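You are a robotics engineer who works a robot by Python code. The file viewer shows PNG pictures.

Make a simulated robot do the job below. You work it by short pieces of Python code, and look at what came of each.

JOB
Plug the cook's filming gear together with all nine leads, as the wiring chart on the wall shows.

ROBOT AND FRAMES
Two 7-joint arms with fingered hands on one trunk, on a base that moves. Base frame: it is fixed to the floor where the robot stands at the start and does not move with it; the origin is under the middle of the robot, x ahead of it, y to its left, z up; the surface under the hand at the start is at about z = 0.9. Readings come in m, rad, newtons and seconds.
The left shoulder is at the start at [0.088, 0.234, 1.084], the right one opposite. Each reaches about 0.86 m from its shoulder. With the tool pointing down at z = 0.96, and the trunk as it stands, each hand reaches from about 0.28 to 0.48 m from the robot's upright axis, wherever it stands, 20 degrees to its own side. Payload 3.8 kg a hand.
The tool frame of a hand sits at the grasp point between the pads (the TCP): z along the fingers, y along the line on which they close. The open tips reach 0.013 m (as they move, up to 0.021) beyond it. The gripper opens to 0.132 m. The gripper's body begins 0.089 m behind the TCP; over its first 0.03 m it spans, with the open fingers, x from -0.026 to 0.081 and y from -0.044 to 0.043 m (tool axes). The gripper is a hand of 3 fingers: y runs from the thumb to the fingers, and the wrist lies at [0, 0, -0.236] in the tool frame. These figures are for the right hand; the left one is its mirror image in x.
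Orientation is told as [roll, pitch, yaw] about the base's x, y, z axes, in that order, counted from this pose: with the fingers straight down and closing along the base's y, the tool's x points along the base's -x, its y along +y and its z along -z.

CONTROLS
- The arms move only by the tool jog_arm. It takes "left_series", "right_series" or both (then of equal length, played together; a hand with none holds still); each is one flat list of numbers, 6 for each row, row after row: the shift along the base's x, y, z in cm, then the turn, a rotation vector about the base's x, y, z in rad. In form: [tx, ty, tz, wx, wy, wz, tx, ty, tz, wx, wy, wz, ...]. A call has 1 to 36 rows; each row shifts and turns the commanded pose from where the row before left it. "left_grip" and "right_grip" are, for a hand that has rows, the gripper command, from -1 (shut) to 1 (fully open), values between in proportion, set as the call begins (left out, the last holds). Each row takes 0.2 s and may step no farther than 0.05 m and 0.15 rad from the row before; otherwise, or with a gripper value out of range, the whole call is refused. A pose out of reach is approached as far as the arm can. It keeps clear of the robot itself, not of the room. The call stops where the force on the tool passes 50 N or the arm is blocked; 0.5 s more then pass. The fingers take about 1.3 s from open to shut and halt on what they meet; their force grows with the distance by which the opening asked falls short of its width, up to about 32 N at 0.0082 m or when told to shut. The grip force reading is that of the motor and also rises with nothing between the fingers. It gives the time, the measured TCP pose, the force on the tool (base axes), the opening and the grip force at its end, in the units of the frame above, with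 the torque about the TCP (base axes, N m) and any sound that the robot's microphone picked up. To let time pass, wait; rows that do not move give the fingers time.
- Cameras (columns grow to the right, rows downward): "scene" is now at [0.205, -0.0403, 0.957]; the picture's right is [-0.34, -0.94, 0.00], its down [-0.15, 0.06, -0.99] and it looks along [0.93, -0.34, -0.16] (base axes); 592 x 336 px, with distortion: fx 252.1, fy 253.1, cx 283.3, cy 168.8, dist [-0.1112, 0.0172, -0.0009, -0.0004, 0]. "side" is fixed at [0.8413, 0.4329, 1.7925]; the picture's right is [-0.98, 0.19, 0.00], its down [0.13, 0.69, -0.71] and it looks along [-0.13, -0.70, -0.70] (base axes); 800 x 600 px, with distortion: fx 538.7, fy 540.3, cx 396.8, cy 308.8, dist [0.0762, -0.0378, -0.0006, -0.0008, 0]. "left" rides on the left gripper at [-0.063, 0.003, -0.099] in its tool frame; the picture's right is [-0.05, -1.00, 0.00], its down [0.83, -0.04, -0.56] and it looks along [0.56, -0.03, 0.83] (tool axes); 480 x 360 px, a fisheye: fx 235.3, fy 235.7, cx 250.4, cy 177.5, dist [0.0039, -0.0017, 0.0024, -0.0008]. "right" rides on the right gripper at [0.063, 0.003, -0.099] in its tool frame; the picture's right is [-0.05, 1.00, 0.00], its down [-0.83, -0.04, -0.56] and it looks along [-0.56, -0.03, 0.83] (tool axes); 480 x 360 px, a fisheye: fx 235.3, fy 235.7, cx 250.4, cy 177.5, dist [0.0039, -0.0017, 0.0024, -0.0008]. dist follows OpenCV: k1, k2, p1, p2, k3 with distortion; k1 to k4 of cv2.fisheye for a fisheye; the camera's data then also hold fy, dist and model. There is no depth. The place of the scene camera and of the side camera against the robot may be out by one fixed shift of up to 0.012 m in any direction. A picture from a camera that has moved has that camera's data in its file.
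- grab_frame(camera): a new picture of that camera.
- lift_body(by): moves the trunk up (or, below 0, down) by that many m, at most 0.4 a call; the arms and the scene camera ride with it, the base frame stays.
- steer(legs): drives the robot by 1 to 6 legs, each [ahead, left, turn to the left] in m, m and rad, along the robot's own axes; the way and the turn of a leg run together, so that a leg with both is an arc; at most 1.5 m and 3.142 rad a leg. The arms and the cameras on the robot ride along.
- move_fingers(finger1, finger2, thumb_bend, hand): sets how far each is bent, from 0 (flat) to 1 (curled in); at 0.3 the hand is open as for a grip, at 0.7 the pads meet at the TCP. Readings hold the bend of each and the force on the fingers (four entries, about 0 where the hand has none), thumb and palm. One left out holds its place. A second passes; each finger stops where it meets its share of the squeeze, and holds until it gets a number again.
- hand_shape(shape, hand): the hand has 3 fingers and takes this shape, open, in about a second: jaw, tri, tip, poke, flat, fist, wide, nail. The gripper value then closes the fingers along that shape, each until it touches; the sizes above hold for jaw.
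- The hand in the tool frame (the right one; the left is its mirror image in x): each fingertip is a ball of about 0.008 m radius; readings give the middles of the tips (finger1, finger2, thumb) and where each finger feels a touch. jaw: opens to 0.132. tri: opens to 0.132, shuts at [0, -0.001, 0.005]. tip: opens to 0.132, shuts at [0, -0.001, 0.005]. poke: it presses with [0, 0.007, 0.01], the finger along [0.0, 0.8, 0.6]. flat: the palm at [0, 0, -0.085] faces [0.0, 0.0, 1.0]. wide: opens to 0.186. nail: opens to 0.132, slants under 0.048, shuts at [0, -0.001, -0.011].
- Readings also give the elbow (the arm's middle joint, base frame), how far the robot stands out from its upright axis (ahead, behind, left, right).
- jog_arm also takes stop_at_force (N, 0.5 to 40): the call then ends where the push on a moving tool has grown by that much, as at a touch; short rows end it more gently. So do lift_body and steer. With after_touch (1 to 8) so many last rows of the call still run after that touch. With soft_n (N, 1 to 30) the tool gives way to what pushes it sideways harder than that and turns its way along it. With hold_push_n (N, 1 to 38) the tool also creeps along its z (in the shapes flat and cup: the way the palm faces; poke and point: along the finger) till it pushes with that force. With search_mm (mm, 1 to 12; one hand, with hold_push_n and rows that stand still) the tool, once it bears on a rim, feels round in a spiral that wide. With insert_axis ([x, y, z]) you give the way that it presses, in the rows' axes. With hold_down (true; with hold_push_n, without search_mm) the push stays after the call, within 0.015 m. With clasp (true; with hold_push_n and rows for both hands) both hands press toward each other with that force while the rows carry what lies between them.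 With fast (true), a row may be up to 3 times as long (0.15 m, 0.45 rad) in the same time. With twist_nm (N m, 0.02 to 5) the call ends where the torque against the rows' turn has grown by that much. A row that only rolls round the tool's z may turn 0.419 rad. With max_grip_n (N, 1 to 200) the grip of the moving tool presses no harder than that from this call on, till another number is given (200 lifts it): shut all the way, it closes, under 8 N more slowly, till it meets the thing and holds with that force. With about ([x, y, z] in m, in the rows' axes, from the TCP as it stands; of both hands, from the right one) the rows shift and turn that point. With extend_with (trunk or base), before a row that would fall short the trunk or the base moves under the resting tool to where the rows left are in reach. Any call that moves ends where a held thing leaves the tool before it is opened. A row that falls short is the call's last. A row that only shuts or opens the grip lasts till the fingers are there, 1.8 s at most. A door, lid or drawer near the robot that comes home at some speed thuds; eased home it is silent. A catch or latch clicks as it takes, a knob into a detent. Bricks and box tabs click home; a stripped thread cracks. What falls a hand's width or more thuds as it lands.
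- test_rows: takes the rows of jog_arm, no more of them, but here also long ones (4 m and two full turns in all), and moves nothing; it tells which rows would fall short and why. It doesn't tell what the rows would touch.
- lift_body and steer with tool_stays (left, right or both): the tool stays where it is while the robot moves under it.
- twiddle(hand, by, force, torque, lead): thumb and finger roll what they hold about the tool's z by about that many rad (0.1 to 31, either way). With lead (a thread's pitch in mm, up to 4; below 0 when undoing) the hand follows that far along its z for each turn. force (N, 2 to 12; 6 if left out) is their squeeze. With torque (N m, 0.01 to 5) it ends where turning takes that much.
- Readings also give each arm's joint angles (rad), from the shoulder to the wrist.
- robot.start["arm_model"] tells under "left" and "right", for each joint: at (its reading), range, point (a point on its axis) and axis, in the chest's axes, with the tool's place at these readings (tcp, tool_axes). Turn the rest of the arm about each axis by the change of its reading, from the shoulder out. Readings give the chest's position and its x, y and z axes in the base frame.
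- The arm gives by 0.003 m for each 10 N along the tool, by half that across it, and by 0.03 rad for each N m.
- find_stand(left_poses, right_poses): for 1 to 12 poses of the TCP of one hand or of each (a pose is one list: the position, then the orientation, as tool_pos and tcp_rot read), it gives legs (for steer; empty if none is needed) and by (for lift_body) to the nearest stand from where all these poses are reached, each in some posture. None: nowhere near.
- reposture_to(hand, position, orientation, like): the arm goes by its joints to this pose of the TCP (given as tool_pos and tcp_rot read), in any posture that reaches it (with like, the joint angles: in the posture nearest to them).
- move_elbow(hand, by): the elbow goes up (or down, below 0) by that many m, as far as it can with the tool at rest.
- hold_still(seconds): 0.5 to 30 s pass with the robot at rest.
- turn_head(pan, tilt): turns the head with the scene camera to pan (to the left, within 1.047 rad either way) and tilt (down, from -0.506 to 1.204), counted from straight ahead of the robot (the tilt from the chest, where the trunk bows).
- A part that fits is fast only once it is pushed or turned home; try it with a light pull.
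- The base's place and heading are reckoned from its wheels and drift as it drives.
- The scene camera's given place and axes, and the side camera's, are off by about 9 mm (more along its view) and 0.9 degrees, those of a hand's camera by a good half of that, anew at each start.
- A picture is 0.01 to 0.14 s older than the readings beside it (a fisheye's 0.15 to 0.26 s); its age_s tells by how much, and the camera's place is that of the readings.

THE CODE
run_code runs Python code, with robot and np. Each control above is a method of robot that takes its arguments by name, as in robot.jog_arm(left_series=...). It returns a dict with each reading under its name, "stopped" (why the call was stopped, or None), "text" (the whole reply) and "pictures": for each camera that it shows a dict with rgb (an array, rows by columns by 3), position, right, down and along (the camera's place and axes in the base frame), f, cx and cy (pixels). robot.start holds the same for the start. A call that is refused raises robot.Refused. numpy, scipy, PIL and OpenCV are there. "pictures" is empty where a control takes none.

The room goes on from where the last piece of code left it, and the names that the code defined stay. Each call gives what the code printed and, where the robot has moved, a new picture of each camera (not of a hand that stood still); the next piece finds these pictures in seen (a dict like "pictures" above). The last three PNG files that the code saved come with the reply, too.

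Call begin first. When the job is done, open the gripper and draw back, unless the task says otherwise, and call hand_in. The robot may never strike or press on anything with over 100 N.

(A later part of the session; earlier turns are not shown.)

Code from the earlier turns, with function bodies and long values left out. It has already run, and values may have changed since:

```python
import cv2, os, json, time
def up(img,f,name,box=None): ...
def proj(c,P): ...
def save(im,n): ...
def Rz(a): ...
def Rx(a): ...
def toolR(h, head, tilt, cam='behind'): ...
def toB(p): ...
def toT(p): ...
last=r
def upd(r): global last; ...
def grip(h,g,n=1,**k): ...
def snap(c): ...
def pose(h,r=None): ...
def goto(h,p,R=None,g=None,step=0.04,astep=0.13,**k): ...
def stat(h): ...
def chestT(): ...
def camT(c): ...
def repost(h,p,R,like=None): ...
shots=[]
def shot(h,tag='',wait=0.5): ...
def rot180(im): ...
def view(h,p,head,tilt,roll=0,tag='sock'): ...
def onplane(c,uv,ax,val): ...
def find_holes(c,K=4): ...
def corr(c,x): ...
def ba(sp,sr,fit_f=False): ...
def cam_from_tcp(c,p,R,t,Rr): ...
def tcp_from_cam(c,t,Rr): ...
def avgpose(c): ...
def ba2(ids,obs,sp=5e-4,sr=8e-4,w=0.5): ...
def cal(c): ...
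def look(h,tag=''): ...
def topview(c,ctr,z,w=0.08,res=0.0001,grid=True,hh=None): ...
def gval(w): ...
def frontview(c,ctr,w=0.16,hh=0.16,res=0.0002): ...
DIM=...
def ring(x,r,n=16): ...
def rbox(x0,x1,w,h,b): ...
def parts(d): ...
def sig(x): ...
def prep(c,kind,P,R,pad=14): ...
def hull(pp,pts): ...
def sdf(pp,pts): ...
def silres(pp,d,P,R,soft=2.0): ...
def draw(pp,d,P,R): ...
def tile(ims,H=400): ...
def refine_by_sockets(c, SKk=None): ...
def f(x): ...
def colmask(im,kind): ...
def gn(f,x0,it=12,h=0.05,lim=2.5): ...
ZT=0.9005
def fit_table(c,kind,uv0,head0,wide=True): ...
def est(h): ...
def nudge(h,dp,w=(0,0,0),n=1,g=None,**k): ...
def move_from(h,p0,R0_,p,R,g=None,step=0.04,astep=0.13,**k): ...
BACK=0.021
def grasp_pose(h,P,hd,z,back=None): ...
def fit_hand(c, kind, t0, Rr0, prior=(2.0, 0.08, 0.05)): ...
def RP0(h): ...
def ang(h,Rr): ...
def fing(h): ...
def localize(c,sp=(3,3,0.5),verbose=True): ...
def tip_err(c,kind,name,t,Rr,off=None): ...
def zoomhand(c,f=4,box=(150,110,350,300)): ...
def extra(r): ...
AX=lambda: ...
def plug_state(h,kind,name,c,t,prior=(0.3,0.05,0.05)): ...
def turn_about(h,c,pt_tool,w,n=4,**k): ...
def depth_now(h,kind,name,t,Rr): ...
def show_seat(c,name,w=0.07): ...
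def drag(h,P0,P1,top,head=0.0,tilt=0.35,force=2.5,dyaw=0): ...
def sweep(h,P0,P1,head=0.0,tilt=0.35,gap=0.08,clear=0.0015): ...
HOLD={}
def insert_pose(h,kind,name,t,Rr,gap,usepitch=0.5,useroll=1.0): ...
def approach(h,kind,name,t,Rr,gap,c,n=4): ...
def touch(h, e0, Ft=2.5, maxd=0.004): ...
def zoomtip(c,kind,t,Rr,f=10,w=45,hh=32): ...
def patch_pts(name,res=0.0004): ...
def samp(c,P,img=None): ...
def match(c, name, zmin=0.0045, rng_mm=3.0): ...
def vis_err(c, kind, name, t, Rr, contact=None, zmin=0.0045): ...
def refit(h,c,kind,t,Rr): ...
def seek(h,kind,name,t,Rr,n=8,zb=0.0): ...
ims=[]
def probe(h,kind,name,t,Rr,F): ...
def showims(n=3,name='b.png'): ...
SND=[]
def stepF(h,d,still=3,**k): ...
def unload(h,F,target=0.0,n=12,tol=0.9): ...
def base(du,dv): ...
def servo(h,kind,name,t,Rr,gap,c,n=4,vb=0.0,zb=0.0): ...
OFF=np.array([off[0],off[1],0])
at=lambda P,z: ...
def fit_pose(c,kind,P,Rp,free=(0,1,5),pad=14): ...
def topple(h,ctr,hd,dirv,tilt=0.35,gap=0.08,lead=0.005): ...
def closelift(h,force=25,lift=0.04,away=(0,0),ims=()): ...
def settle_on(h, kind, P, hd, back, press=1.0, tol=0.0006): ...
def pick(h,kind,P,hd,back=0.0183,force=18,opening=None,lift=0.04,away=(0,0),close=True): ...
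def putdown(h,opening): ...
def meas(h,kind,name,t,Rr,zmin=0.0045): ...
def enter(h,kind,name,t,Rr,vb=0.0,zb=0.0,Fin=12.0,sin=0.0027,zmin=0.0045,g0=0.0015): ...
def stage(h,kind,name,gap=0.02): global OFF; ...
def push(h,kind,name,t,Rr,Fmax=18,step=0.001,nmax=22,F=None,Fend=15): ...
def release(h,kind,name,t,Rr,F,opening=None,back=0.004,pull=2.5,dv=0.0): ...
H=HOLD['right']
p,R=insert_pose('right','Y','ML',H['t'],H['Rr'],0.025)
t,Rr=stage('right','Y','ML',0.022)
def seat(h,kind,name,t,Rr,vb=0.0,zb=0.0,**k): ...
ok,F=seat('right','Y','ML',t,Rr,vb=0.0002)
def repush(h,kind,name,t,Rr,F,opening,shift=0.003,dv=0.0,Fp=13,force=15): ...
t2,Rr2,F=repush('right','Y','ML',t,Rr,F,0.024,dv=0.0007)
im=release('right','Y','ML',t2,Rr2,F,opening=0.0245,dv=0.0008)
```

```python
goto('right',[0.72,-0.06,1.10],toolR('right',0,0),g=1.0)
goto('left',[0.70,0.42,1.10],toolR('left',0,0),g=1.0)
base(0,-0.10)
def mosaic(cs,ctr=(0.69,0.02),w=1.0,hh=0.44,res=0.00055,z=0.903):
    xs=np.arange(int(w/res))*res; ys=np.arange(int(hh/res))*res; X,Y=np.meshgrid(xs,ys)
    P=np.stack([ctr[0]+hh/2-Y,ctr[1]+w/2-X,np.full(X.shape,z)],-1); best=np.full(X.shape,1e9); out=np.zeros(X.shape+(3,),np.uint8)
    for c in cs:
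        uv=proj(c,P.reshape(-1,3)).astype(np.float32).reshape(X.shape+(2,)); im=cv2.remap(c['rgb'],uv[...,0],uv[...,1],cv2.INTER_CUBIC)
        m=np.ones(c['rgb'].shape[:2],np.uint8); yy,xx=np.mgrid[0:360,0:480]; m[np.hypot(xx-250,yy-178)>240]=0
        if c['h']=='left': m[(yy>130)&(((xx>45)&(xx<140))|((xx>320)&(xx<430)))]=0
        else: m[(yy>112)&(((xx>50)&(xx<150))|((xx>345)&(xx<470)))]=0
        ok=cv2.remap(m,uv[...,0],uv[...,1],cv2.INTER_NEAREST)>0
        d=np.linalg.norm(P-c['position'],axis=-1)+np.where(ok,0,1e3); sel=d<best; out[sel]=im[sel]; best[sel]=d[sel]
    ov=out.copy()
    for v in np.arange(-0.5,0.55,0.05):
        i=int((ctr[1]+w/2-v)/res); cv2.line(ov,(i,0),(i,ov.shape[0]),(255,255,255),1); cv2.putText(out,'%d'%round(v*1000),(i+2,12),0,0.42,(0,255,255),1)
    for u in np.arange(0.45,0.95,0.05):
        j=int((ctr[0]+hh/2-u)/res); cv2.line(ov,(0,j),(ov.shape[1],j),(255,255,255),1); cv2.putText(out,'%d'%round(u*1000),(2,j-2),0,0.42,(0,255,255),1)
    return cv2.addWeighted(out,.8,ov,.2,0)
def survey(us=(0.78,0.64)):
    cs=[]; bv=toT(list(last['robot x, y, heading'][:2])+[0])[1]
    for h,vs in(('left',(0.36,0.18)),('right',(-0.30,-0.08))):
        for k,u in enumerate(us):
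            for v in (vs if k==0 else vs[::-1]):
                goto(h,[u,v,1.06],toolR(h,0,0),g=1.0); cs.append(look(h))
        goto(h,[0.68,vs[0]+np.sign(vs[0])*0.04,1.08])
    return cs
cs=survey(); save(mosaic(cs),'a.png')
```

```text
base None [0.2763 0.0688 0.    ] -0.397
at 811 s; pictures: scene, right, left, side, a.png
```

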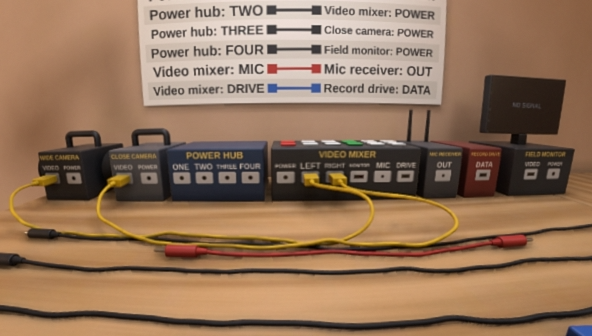

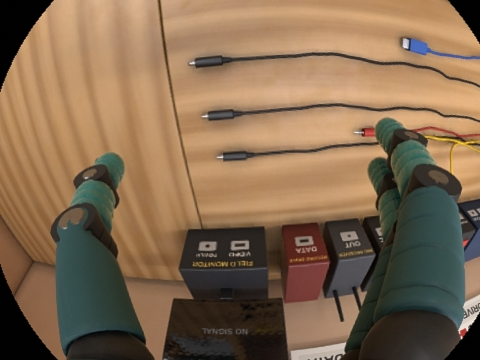

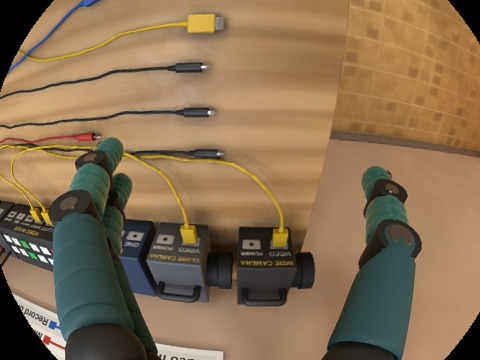

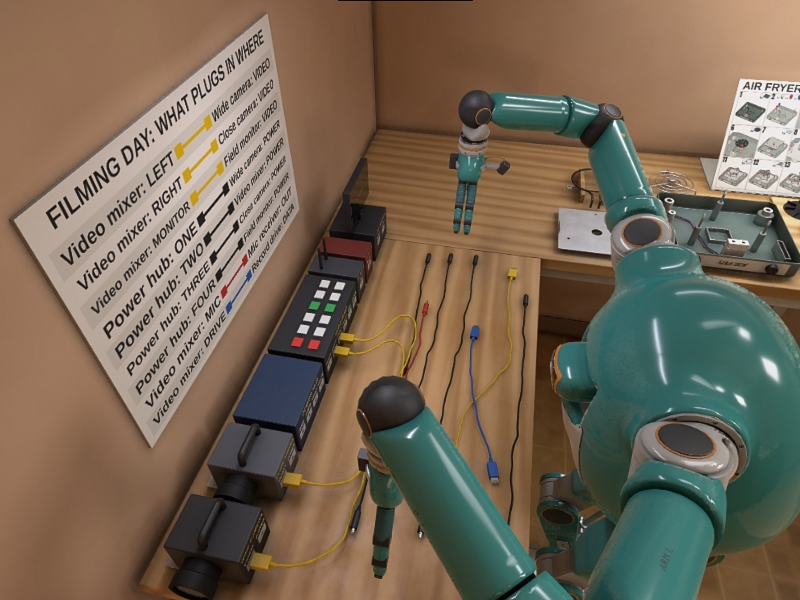

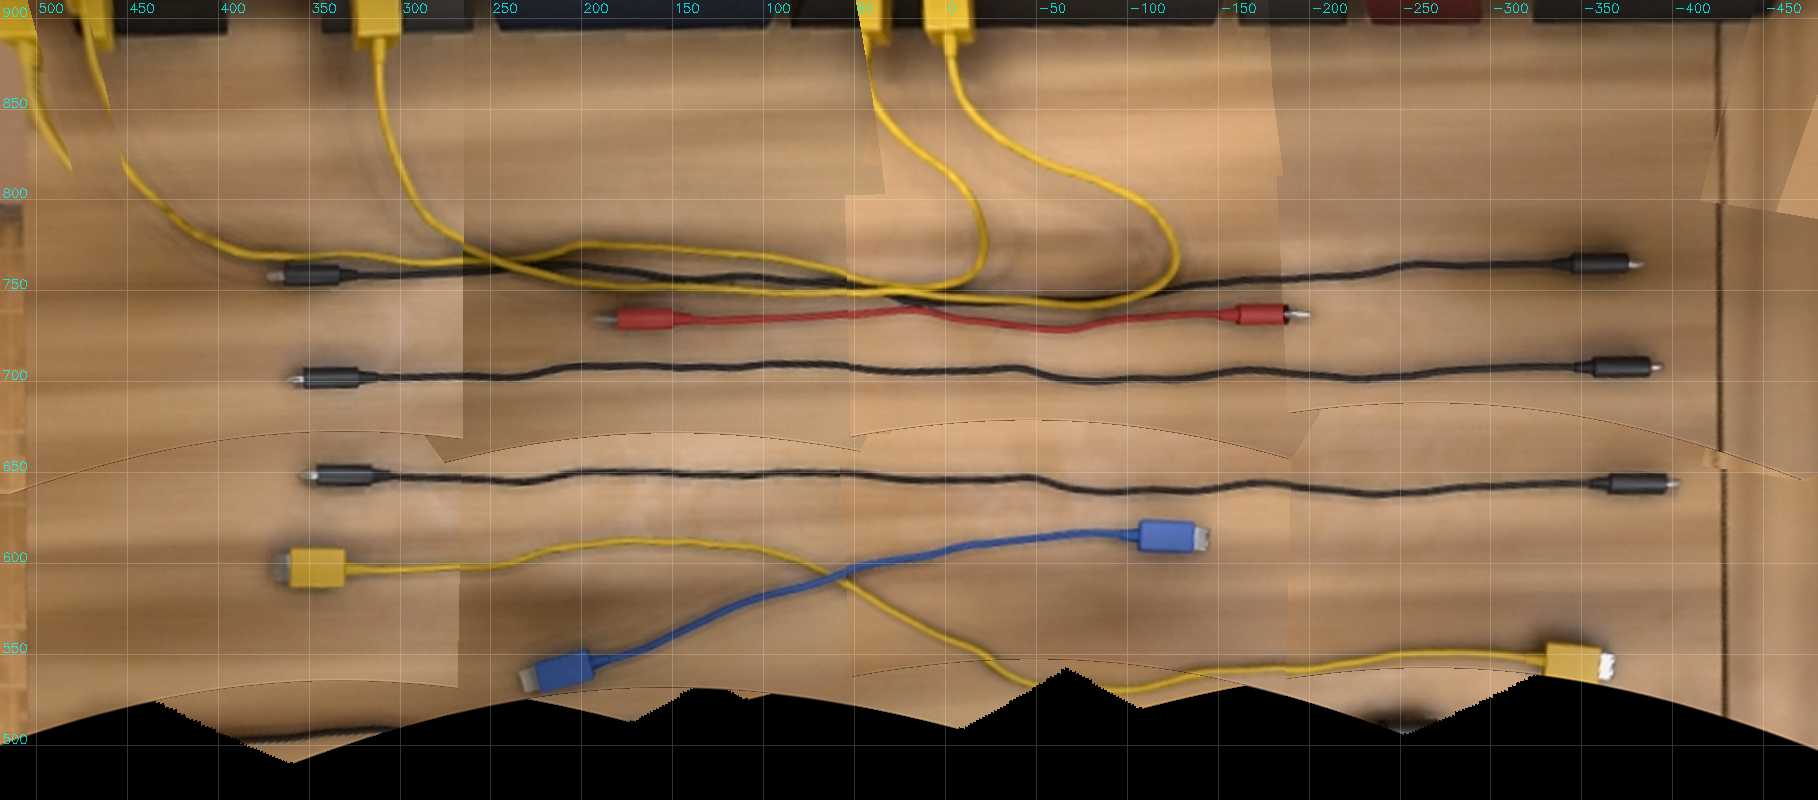

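```python
def sweep(h,P0,P1,head=0.0,tilt=0.35,gap=0.08,clear=0.0005):
    R=toolR(h,head,tilt); sx=1 if h=='right' else -1
    ball=np.array([sx*0.012,gap/2+0.008,0.005])
    def at(P,z,R=R): return np.array([P[0],P[1],z+0.008])-R@ball
    goto(h,at(P0,ZT+0.08),R,g=gval(gap)); goto(h,at(P0,ZT+0.02),R,step=0.02); c=look(h)
    move_from(h,c['tcp'],c['R'],at(P0,ZT+0.004),R,step=0.004,stop_at_force=3)
    nudge(h,[0,0,-0.008],n=6,stop_at_force=2.5); nudge(h,[0,0,clear])
    c=look(h); print('ball',c['tcp']+c['R']@ball)
    d=np.r_[np.array(P1[:2])-np.array(P0[:2]),0]; n=int(np.ceil(np.linalg.norm(d)/0.005))
    r=nudge(h,d,n=n,stop_at_force=6); fing(h)
    nudge(h,-d/np.linalg.norm(d)*0.003); nudge(h,[0,0,0.05],n=3)
    return c
c0=sweep('right',[0.742,-0.216],[0.778,-0.212])
goto('right',[0.736,-0.17,0.96],toolR('right',-np.pi/2,0),g=gval(0.04)); c=look('right')
save(topview(c,[0.74,-0.18],0.906,0.1,0.000125),'a.png')
```

```text
STOPPED: stopped in row 5 (right hand): the force on the tool changed by as much as was asked; the commanded pose now lies on the row's line, as far along as the tool got
ball [ 0.7431 -0.2166  0.9111]
right gap 0.0805 gf 0.0 ff [0.1, 0.0, 0.0, 0.0, 0.1, 0.1] tips [[0.0125, 0.0466, 0.005], [-0.0121, 0.0479, 0.0047], [0.0002, -0.0485, 0.0041]] F [ 0.1527  0.931  -0.3   ] M [0.0054 0.0131 0.03  ]
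at 825 s; pictures: scene, right, side, a.png
```

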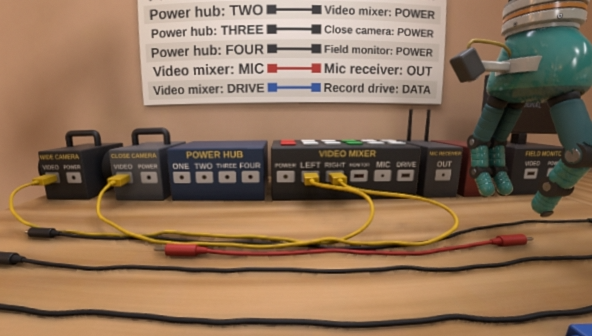

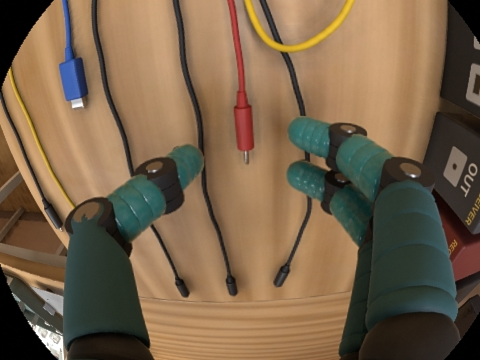

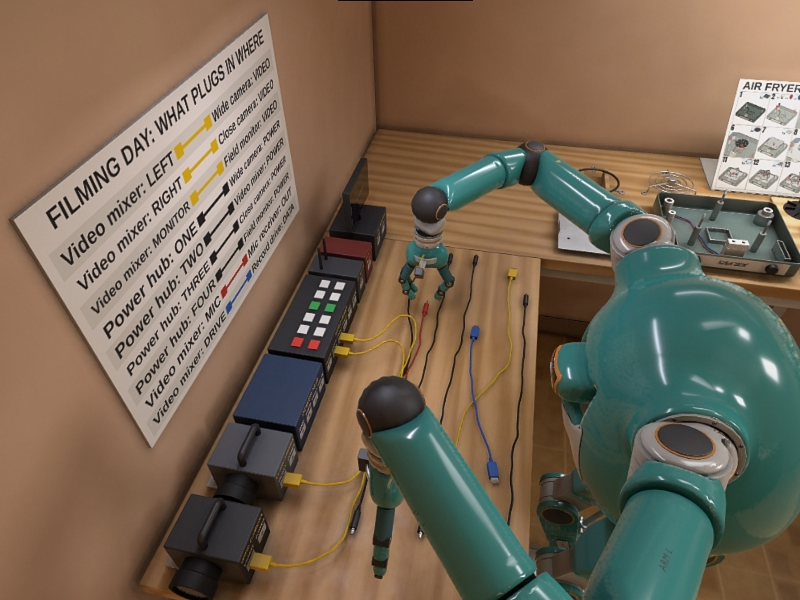

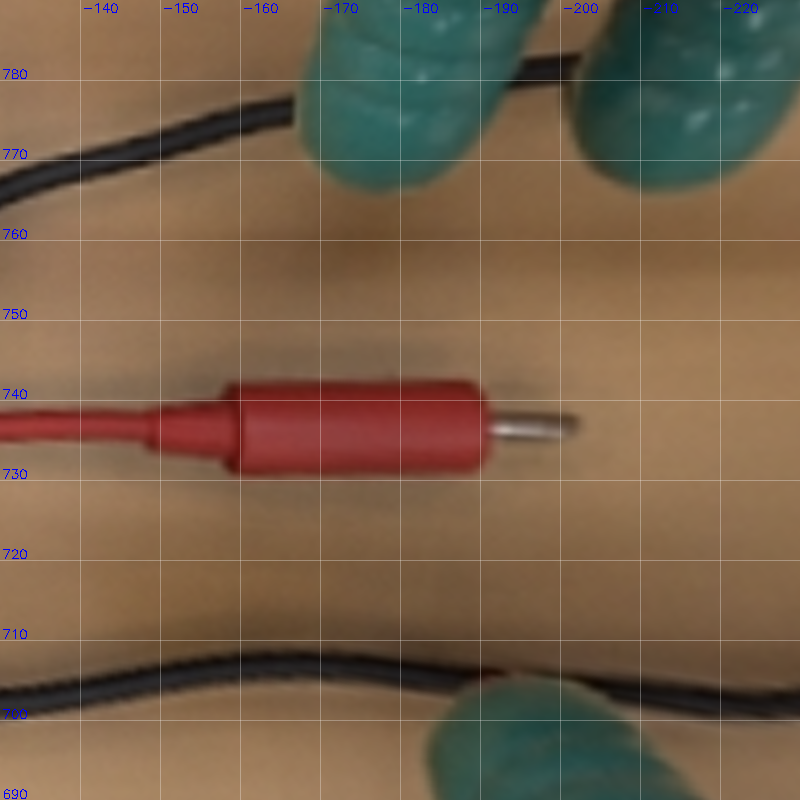

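```python
DIM['R'].update(W=0.0112,H=0.0112)
def grasp_pose(h,P,hd,z,back=None,roll=None):
    b=BACK if back is None else back
    p=P-b*Rz(hd)[:,0]; p[2]=z; r=ROLL*(1 if h=='right' else -1)
    return p,Rz(hd)@Rx(r)@toolR(h,0,0)
ROLL=0.025
print((Rx(ROLL)@toolR('right',0,0))@np.array([0,-0.018,0.004]),(Rx(ROLL)@toolR('right',0,0))@np.array([0,0.018,0.005]))
P,hd,im=fit_table(c,'R',[0.7365,-0.189],-np.pi/2); print(P,hd); save(im,'b.png')
ok=pick('right','R',P,hd,back=0.0185,force=14,opening=0.019,lift=0.012)
if ok:
    H=HOLD['right']
    for i in range(4):
        upd(robot.hold_still(seconds=5)); c=look('right'); t,Rr,im=fit_hand(c,'R',H['t'],RP0('right'),prior=(1.5,0.1,0.05)); print(t*1000,ang('right',Rr),last['right_finger_gap'],last['right_gripper_force'],last['right_touch'])
```

```text
[ 0.     -0.0179 -0.0044] [ 0.      0.0181 -0.0045]
[ 0.7364 -0.1883  0.9061] -1.568836716268078
err [0.  0.1] z 0.9193 Fz 0.0
err [0.3 0.5] z 0.9144 Fz 3.3
t0 [-17.9897   0.0851   8.2221]
right gap 0.0085 gf 14.1 ff [6.0, 5.1, 0.1, 0.1, 12.2, 0.0] tips [[0.0117, 0.0101, 0.0053], [-0.0124, 0.0113, 0.0046], [-0.0004, -0.0124, 0.0037]] F [-0.3925  0.1611  2.9   ] M [0.0631 0.0047 0.01  ]
right gap 0.0085 gf 14.6 ff [5.6, 5.0, 0.1, 0.1, 10.4, 0.0] tips [[0.0117, 0.0101, 0.0053], [-0.0124, 0.0113, 0.0046], [-0.0004, -0.0124, 0.0037]] F [ 0.3154  0.0235 -0.1   ] M [-0.0039  0.0092  0.    ]
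inhand [-18.5895   0.151    8.696 ] [0.0002 0.0198 0.0234]
[-19.7097   0.0272  10.2699] [-0.0004 -0.0266  0.0299] 0.0085 14.0 [[0.0107, 0.0059, 0.0059], [-0.0118, 0.0047, 0.0056], [-0.0001, -0.0057, 0.0063]]
[-19.843   -0.1489  11.1468] [0.0001 0.003  0.0371] 0.0082 14.7 [[0.0113, 0.004, 0.0063], [-0.0115, 0.005, 0.0074], [-0.0006, -0.0058, 0.0057]]
[-19.5024  -0.3593  10.943 ] [-0.0001 -0.0073  0.0279] 0.0084 13.6 [[0.0109, 0.0043, 0.0063], [-0.0119, 0.0046, 0.0071], [-0.0002, -0.0064, 0.0059]]
[-19.7241  -0.3993  11.1235] [0.     0.0035 0.0189] 0.0081 14.1 [[0.0111, 0.0039, 0.0068], [-0.0124, 0.0052, 0.007], [0.0, -0.0058, 0.0056]]
at 856 s; pictures: scene, right, side, b.png, a.png
```

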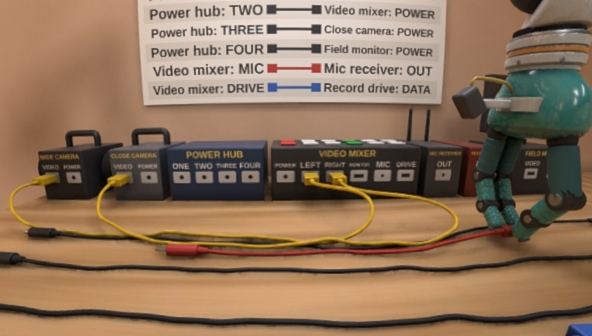

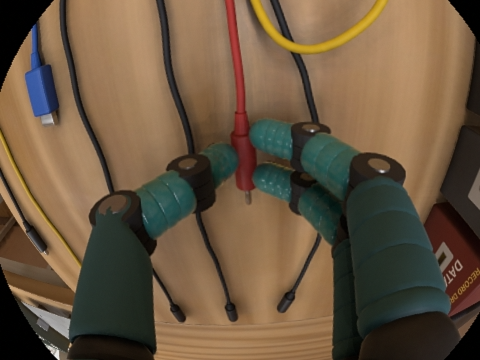

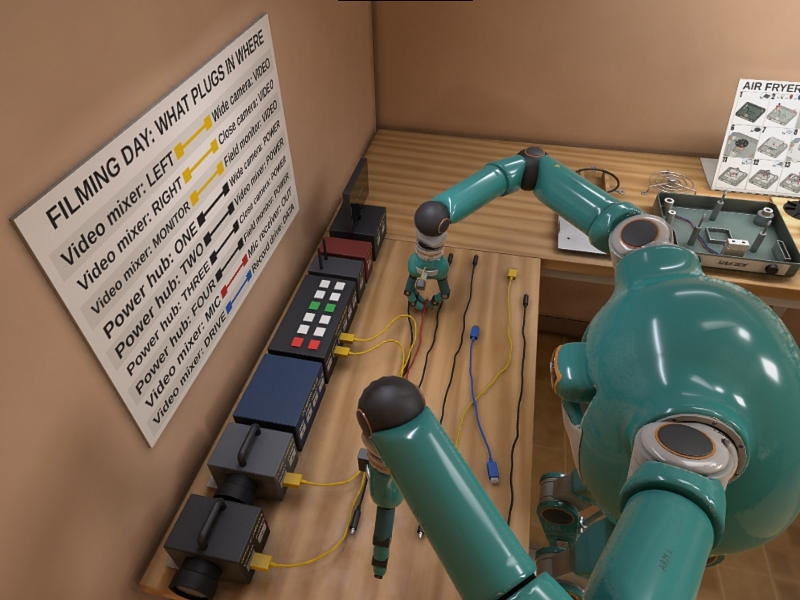

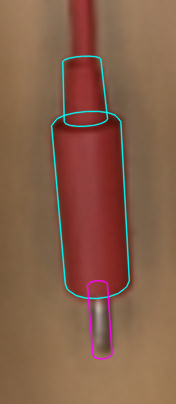

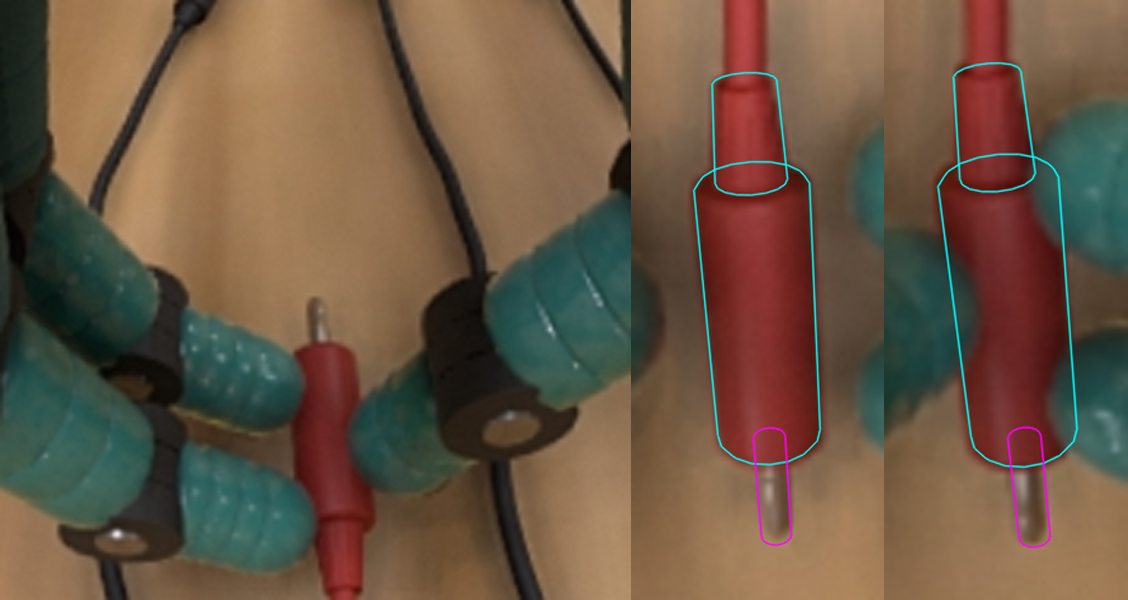

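```python
import inspect
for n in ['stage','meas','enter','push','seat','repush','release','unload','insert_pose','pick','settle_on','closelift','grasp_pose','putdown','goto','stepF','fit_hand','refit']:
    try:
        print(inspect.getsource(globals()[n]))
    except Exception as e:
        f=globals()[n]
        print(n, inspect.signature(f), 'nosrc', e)
print(DIM, HOLD, OFF)
stat('right'); stat('left')
```

```text
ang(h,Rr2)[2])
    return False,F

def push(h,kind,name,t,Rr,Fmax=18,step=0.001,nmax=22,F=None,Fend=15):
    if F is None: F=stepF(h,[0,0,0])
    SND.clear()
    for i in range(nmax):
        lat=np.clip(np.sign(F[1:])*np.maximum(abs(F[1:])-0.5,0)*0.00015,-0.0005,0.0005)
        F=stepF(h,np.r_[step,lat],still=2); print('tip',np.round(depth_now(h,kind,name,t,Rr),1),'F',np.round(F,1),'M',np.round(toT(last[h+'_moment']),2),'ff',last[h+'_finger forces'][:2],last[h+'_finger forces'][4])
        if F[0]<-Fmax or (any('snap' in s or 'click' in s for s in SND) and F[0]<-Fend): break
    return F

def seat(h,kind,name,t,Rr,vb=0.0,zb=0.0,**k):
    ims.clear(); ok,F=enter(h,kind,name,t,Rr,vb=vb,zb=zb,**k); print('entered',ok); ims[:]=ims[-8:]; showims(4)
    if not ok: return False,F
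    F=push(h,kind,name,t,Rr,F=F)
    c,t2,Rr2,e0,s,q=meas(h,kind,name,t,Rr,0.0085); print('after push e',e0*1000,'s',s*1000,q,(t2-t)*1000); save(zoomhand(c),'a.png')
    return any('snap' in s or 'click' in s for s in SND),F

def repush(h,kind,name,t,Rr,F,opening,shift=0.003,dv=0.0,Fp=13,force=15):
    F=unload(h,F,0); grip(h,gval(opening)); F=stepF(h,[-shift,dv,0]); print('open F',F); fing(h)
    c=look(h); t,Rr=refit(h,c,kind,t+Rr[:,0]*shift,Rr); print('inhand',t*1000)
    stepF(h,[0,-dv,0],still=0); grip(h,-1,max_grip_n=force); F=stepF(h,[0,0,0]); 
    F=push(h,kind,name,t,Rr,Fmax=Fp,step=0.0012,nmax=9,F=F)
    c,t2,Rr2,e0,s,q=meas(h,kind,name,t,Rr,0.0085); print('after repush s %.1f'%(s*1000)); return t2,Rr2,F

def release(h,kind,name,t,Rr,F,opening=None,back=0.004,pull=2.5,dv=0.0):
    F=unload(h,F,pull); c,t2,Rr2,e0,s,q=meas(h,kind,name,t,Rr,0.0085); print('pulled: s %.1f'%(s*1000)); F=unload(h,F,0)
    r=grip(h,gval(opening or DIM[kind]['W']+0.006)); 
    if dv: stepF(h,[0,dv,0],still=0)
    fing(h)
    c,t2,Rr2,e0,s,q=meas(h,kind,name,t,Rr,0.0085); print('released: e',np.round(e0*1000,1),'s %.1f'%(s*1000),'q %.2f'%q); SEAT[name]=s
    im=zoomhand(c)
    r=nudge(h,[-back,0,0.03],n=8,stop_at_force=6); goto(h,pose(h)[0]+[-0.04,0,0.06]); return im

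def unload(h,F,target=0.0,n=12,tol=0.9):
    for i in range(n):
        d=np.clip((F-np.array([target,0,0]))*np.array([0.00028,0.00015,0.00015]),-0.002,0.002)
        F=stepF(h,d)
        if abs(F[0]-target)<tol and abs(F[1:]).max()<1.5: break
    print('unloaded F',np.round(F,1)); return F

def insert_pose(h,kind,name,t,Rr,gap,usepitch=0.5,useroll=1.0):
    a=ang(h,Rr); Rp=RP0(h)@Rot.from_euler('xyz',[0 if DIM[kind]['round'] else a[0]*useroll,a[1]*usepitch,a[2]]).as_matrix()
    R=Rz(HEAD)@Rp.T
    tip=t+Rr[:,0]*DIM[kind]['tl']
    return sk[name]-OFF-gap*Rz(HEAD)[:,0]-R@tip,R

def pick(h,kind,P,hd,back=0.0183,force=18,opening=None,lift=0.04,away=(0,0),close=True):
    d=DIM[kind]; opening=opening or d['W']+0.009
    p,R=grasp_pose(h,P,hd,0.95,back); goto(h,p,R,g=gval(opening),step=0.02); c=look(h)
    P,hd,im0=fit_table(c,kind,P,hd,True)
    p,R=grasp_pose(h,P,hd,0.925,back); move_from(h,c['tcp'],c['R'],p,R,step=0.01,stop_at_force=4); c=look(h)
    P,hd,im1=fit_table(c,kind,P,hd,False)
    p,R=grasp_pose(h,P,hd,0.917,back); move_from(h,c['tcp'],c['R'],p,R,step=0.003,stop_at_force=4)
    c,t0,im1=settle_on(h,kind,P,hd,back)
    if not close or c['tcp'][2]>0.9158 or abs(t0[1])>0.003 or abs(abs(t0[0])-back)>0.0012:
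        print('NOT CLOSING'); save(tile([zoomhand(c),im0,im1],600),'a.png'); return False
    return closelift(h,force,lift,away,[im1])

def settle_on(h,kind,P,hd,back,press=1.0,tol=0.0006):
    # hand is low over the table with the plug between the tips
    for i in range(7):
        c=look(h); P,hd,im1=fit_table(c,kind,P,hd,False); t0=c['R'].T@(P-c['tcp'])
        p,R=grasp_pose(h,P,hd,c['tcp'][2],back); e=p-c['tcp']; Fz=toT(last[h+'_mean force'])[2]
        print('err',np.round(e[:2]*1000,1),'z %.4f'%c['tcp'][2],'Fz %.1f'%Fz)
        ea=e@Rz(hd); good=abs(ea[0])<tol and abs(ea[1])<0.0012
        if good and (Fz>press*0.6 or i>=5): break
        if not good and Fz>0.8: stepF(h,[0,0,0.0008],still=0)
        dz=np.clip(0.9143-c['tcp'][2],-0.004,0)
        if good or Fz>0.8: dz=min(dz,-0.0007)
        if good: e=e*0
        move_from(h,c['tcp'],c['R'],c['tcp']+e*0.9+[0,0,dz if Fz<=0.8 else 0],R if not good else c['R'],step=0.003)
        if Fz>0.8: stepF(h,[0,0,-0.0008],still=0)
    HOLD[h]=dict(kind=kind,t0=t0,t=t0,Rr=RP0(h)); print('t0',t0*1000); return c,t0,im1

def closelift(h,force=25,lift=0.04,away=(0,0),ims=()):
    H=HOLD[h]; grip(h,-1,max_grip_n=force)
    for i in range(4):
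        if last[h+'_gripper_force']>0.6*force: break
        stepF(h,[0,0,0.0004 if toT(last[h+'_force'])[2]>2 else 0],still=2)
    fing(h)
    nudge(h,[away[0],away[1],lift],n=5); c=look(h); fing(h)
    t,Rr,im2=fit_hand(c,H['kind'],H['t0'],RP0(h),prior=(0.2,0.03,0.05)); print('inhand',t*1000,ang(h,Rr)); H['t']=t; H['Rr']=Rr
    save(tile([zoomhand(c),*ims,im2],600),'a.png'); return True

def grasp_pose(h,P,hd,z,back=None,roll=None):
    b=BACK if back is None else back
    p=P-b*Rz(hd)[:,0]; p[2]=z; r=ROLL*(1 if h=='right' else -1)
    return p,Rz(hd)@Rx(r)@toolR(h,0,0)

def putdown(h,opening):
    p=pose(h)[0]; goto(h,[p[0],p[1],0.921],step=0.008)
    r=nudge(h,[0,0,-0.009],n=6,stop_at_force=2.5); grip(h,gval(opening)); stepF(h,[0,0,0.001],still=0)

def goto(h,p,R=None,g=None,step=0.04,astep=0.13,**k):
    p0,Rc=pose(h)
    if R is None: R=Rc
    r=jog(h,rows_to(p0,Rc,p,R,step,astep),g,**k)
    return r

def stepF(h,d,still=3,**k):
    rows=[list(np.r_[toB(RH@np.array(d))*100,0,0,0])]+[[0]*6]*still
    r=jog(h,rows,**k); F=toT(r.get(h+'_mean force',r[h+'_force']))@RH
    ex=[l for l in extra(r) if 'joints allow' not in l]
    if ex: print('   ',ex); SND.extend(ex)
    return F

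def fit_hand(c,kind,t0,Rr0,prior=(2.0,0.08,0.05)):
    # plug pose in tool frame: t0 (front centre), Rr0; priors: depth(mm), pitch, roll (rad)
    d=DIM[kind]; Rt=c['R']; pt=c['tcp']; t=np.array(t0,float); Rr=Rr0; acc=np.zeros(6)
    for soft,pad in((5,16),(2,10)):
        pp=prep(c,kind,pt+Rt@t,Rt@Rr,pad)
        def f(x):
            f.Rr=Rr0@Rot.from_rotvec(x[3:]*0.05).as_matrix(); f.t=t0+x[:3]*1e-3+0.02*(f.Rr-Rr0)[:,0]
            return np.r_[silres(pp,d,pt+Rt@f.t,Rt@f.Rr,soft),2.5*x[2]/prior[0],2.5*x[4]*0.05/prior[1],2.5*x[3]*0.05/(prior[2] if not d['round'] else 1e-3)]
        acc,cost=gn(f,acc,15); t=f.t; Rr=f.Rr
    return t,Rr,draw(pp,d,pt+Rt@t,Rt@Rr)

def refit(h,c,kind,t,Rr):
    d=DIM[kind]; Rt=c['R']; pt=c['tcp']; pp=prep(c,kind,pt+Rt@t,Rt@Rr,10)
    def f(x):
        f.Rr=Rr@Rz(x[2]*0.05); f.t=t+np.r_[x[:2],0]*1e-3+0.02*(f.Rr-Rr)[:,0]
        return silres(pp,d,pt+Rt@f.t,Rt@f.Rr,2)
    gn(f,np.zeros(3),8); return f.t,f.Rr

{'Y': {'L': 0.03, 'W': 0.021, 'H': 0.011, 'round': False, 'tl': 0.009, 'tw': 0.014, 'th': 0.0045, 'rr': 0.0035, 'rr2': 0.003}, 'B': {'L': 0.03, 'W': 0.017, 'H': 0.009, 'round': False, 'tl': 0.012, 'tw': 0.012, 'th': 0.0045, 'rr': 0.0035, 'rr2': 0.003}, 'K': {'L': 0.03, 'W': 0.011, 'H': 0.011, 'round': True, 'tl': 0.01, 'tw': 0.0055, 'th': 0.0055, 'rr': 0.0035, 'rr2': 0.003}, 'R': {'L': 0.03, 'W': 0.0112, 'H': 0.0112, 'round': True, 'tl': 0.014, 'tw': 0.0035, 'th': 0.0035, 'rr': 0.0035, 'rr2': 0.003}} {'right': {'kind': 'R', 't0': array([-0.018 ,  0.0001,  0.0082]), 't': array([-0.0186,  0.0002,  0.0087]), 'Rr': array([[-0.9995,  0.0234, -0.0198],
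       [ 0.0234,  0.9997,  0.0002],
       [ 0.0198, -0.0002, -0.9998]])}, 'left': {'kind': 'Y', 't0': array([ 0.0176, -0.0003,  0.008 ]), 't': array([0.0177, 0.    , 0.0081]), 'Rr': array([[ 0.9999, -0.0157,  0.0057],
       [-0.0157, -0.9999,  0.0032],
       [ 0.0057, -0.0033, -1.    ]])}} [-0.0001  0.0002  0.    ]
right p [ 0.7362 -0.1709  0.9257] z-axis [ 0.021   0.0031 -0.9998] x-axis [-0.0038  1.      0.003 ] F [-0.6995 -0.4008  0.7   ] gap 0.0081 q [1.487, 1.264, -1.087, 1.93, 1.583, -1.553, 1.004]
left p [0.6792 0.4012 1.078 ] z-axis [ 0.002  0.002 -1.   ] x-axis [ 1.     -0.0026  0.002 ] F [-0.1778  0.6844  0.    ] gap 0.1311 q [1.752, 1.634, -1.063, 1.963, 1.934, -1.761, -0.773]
at 856 s; pictures: none, as the robot has not moved
```

```python
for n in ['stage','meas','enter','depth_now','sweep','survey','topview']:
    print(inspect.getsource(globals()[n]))
c=snap('side') if True else None
print(type(c))
```

```text
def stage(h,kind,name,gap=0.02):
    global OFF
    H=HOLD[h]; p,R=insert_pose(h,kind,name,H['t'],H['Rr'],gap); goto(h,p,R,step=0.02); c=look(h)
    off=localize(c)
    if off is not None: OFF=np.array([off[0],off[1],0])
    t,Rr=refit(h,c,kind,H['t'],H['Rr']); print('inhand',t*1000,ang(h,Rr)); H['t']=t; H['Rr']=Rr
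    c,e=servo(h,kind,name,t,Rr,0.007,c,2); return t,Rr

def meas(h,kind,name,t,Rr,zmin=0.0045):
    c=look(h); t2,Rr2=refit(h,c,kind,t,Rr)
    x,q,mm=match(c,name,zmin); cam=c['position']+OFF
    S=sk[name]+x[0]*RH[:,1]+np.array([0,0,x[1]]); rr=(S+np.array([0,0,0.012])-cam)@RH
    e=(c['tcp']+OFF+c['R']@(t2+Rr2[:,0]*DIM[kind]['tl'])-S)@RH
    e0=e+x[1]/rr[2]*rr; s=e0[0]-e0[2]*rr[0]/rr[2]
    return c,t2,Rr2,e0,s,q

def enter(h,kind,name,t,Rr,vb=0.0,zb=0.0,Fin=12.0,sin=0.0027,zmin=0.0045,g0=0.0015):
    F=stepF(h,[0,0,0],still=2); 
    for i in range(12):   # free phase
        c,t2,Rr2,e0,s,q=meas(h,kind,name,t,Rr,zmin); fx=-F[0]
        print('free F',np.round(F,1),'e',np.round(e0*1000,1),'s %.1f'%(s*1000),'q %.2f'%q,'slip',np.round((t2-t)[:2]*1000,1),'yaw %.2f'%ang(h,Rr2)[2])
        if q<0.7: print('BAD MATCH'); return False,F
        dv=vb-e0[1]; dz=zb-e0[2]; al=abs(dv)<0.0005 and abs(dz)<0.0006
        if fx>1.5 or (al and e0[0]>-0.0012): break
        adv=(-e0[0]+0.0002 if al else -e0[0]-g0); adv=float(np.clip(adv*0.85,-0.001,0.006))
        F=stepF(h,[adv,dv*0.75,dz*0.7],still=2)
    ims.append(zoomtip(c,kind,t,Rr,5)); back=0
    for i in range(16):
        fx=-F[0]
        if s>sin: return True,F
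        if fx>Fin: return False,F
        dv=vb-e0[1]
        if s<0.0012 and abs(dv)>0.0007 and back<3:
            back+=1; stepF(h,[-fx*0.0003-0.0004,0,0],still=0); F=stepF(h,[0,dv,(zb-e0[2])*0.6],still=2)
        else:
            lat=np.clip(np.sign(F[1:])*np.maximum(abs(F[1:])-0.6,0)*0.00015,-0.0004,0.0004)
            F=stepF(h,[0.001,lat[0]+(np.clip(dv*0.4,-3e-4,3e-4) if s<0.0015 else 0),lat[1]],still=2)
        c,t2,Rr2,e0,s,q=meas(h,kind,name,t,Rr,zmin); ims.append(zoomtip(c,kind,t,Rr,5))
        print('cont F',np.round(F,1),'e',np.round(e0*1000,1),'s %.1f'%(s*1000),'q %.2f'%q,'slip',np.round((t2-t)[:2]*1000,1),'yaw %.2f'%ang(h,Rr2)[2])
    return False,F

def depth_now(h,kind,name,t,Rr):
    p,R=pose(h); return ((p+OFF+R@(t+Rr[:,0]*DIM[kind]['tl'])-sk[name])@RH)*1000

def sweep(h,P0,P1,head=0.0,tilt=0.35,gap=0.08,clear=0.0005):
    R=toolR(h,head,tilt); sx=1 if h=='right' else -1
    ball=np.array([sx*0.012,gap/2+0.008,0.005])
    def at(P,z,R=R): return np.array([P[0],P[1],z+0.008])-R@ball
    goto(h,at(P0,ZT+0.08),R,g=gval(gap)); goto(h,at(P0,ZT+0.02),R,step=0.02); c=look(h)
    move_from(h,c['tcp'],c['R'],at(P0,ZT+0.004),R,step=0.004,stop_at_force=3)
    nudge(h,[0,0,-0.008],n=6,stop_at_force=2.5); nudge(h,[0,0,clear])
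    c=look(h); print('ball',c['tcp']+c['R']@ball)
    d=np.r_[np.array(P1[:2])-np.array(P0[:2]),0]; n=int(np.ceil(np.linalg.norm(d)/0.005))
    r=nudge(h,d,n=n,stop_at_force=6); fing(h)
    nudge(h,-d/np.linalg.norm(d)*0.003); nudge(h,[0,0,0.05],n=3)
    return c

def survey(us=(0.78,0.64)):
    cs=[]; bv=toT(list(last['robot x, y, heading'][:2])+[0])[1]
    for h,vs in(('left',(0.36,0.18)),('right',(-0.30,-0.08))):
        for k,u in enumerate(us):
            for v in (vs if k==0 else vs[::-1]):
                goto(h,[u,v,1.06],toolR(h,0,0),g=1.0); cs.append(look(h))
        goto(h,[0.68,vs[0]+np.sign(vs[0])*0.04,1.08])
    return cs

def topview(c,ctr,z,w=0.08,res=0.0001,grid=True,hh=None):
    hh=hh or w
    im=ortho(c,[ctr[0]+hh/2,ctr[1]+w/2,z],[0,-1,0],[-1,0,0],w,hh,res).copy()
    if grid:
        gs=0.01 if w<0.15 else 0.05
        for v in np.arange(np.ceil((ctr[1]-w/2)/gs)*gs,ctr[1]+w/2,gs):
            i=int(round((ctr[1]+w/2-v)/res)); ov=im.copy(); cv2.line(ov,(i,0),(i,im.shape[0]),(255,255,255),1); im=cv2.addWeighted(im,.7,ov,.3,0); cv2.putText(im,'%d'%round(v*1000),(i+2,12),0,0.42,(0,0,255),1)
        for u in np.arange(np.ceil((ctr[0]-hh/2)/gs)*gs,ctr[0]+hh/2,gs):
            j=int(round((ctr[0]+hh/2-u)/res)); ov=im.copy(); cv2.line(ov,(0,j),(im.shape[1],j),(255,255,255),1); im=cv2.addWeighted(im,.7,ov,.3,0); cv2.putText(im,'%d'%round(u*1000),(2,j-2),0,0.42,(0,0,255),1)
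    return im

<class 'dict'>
at 856 s; pictures: none, as the robot has not moved
```

```python
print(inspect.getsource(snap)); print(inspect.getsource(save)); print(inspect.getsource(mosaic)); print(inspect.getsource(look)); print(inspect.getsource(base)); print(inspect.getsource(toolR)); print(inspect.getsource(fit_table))
im=topview(c,[0.72,0.0],ZT+0.003,w=1.05,res=0.0008,hh=0.6); save(im,'a.png')
cr=look('right'); save(up(cr['rgb'],2),'b.png')
```

```text
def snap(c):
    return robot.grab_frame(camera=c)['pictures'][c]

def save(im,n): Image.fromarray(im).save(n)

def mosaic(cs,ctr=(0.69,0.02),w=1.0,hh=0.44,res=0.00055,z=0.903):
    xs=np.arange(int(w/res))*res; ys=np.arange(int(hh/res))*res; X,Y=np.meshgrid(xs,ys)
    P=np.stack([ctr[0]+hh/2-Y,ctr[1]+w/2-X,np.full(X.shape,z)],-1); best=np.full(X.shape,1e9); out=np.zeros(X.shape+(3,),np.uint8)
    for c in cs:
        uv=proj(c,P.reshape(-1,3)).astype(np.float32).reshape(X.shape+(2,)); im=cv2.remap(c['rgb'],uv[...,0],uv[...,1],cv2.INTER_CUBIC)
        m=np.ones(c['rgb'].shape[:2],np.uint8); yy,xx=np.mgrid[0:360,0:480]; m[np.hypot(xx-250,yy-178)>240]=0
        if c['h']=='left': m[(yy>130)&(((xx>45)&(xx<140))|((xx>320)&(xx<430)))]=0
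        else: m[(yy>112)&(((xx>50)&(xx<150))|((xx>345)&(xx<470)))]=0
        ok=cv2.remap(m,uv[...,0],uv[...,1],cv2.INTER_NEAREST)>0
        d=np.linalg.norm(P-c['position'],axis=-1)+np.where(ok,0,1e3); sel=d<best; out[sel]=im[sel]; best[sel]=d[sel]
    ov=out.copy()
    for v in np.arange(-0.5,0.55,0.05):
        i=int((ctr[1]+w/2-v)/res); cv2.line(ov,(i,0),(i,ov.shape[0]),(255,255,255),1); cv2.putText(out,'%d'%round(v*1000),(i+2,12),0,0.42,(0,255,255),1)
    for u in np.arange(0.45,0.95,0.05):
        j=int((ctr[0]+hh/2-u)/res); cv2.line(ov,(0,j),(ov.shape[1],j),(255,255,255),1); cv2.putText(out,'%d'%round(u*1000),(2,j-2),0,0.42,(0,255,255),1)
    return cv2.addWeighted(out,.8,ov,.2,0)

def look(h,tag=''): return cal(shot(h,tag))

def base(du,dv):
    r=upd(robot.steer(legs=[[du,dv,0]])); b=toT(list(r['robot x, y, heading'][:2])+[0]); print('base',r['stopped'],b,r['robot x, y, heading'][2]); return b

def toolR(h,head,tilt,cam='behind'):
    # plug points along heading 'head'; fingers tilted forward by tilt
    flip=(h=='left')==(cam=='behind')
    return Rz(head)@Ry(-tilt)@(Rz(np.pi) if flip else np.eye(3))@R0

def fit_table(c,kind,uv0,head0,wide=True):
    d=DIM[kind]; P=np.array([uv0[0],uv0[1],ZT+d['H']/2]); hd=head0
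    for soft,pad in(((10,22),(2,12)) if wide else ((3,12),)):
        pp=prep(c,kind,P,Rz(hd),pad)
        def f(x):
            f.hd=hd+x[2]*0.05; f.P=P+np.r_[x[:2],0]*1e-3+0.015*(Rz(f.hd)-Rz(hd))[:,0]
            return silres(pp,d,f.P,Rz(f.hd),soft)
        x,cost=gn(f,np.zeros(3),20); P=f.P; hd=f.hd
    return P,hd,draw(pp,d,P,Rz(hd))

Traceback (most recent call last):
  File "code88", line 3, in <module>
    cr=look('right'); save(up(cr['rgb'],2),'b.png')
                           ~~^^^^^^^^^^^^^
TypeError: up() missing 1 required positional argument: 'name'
at 857 s; pictures: scene, side, a.png
```

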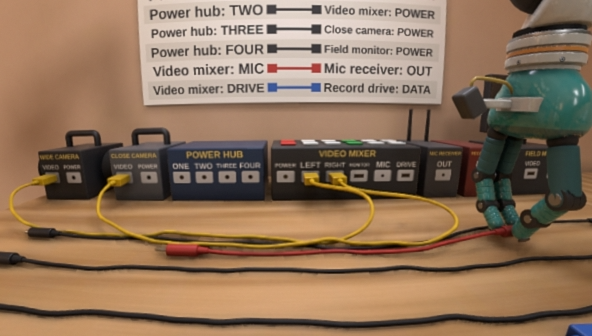

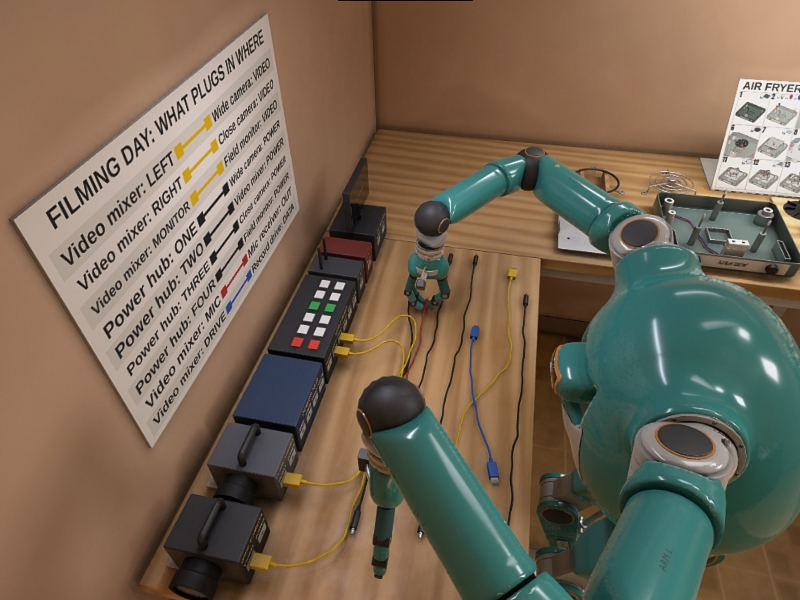

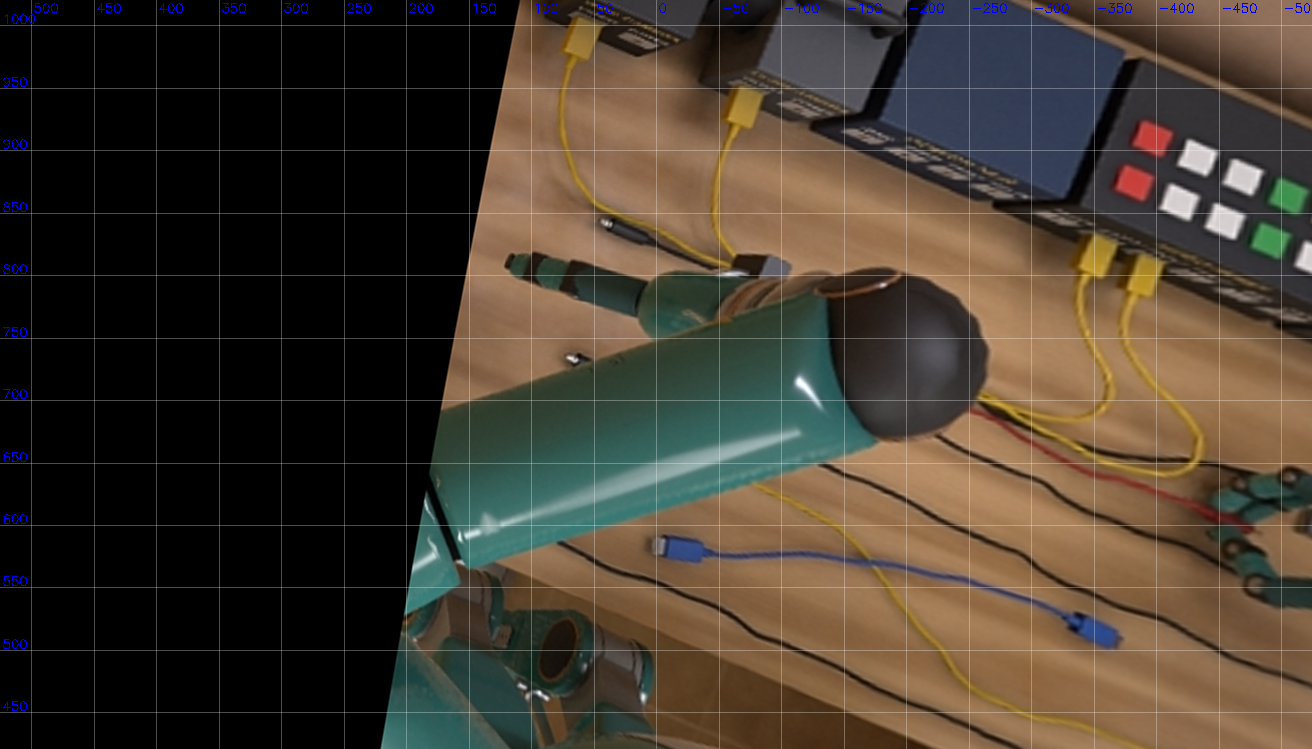

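```python
h='right'
p,R=pose(h)
goto(h,[0.70,-0.22,0.96],step=0.015)
r=goto(h,[0.63,-0.31,0.96],Rz(-0.3)@R,step=0.015); stat(h)
goto('left',[0.66,0.10,1.08],toolR('left',0,0)); cl=look('left')
save(topview(cl,[0.72,0.02],ZT+0.004,w=0.5,res=0.0005,hh=0.36),'a.png')
```

```text
right p [ 0.6328 -0.3102  0.9591] z-axis [ 0.0206 -0.0011 -0.9998] x-axis [0.2919 0.9564 0.005 ] F [0.723  0.0855 0.1   ] gap 0.0076 q [1.293, 1.88, -1.007, 2.204, 1.785, -1.375, 0.991]
at 863 s; pictures: scene, right, left, side, a.png
```

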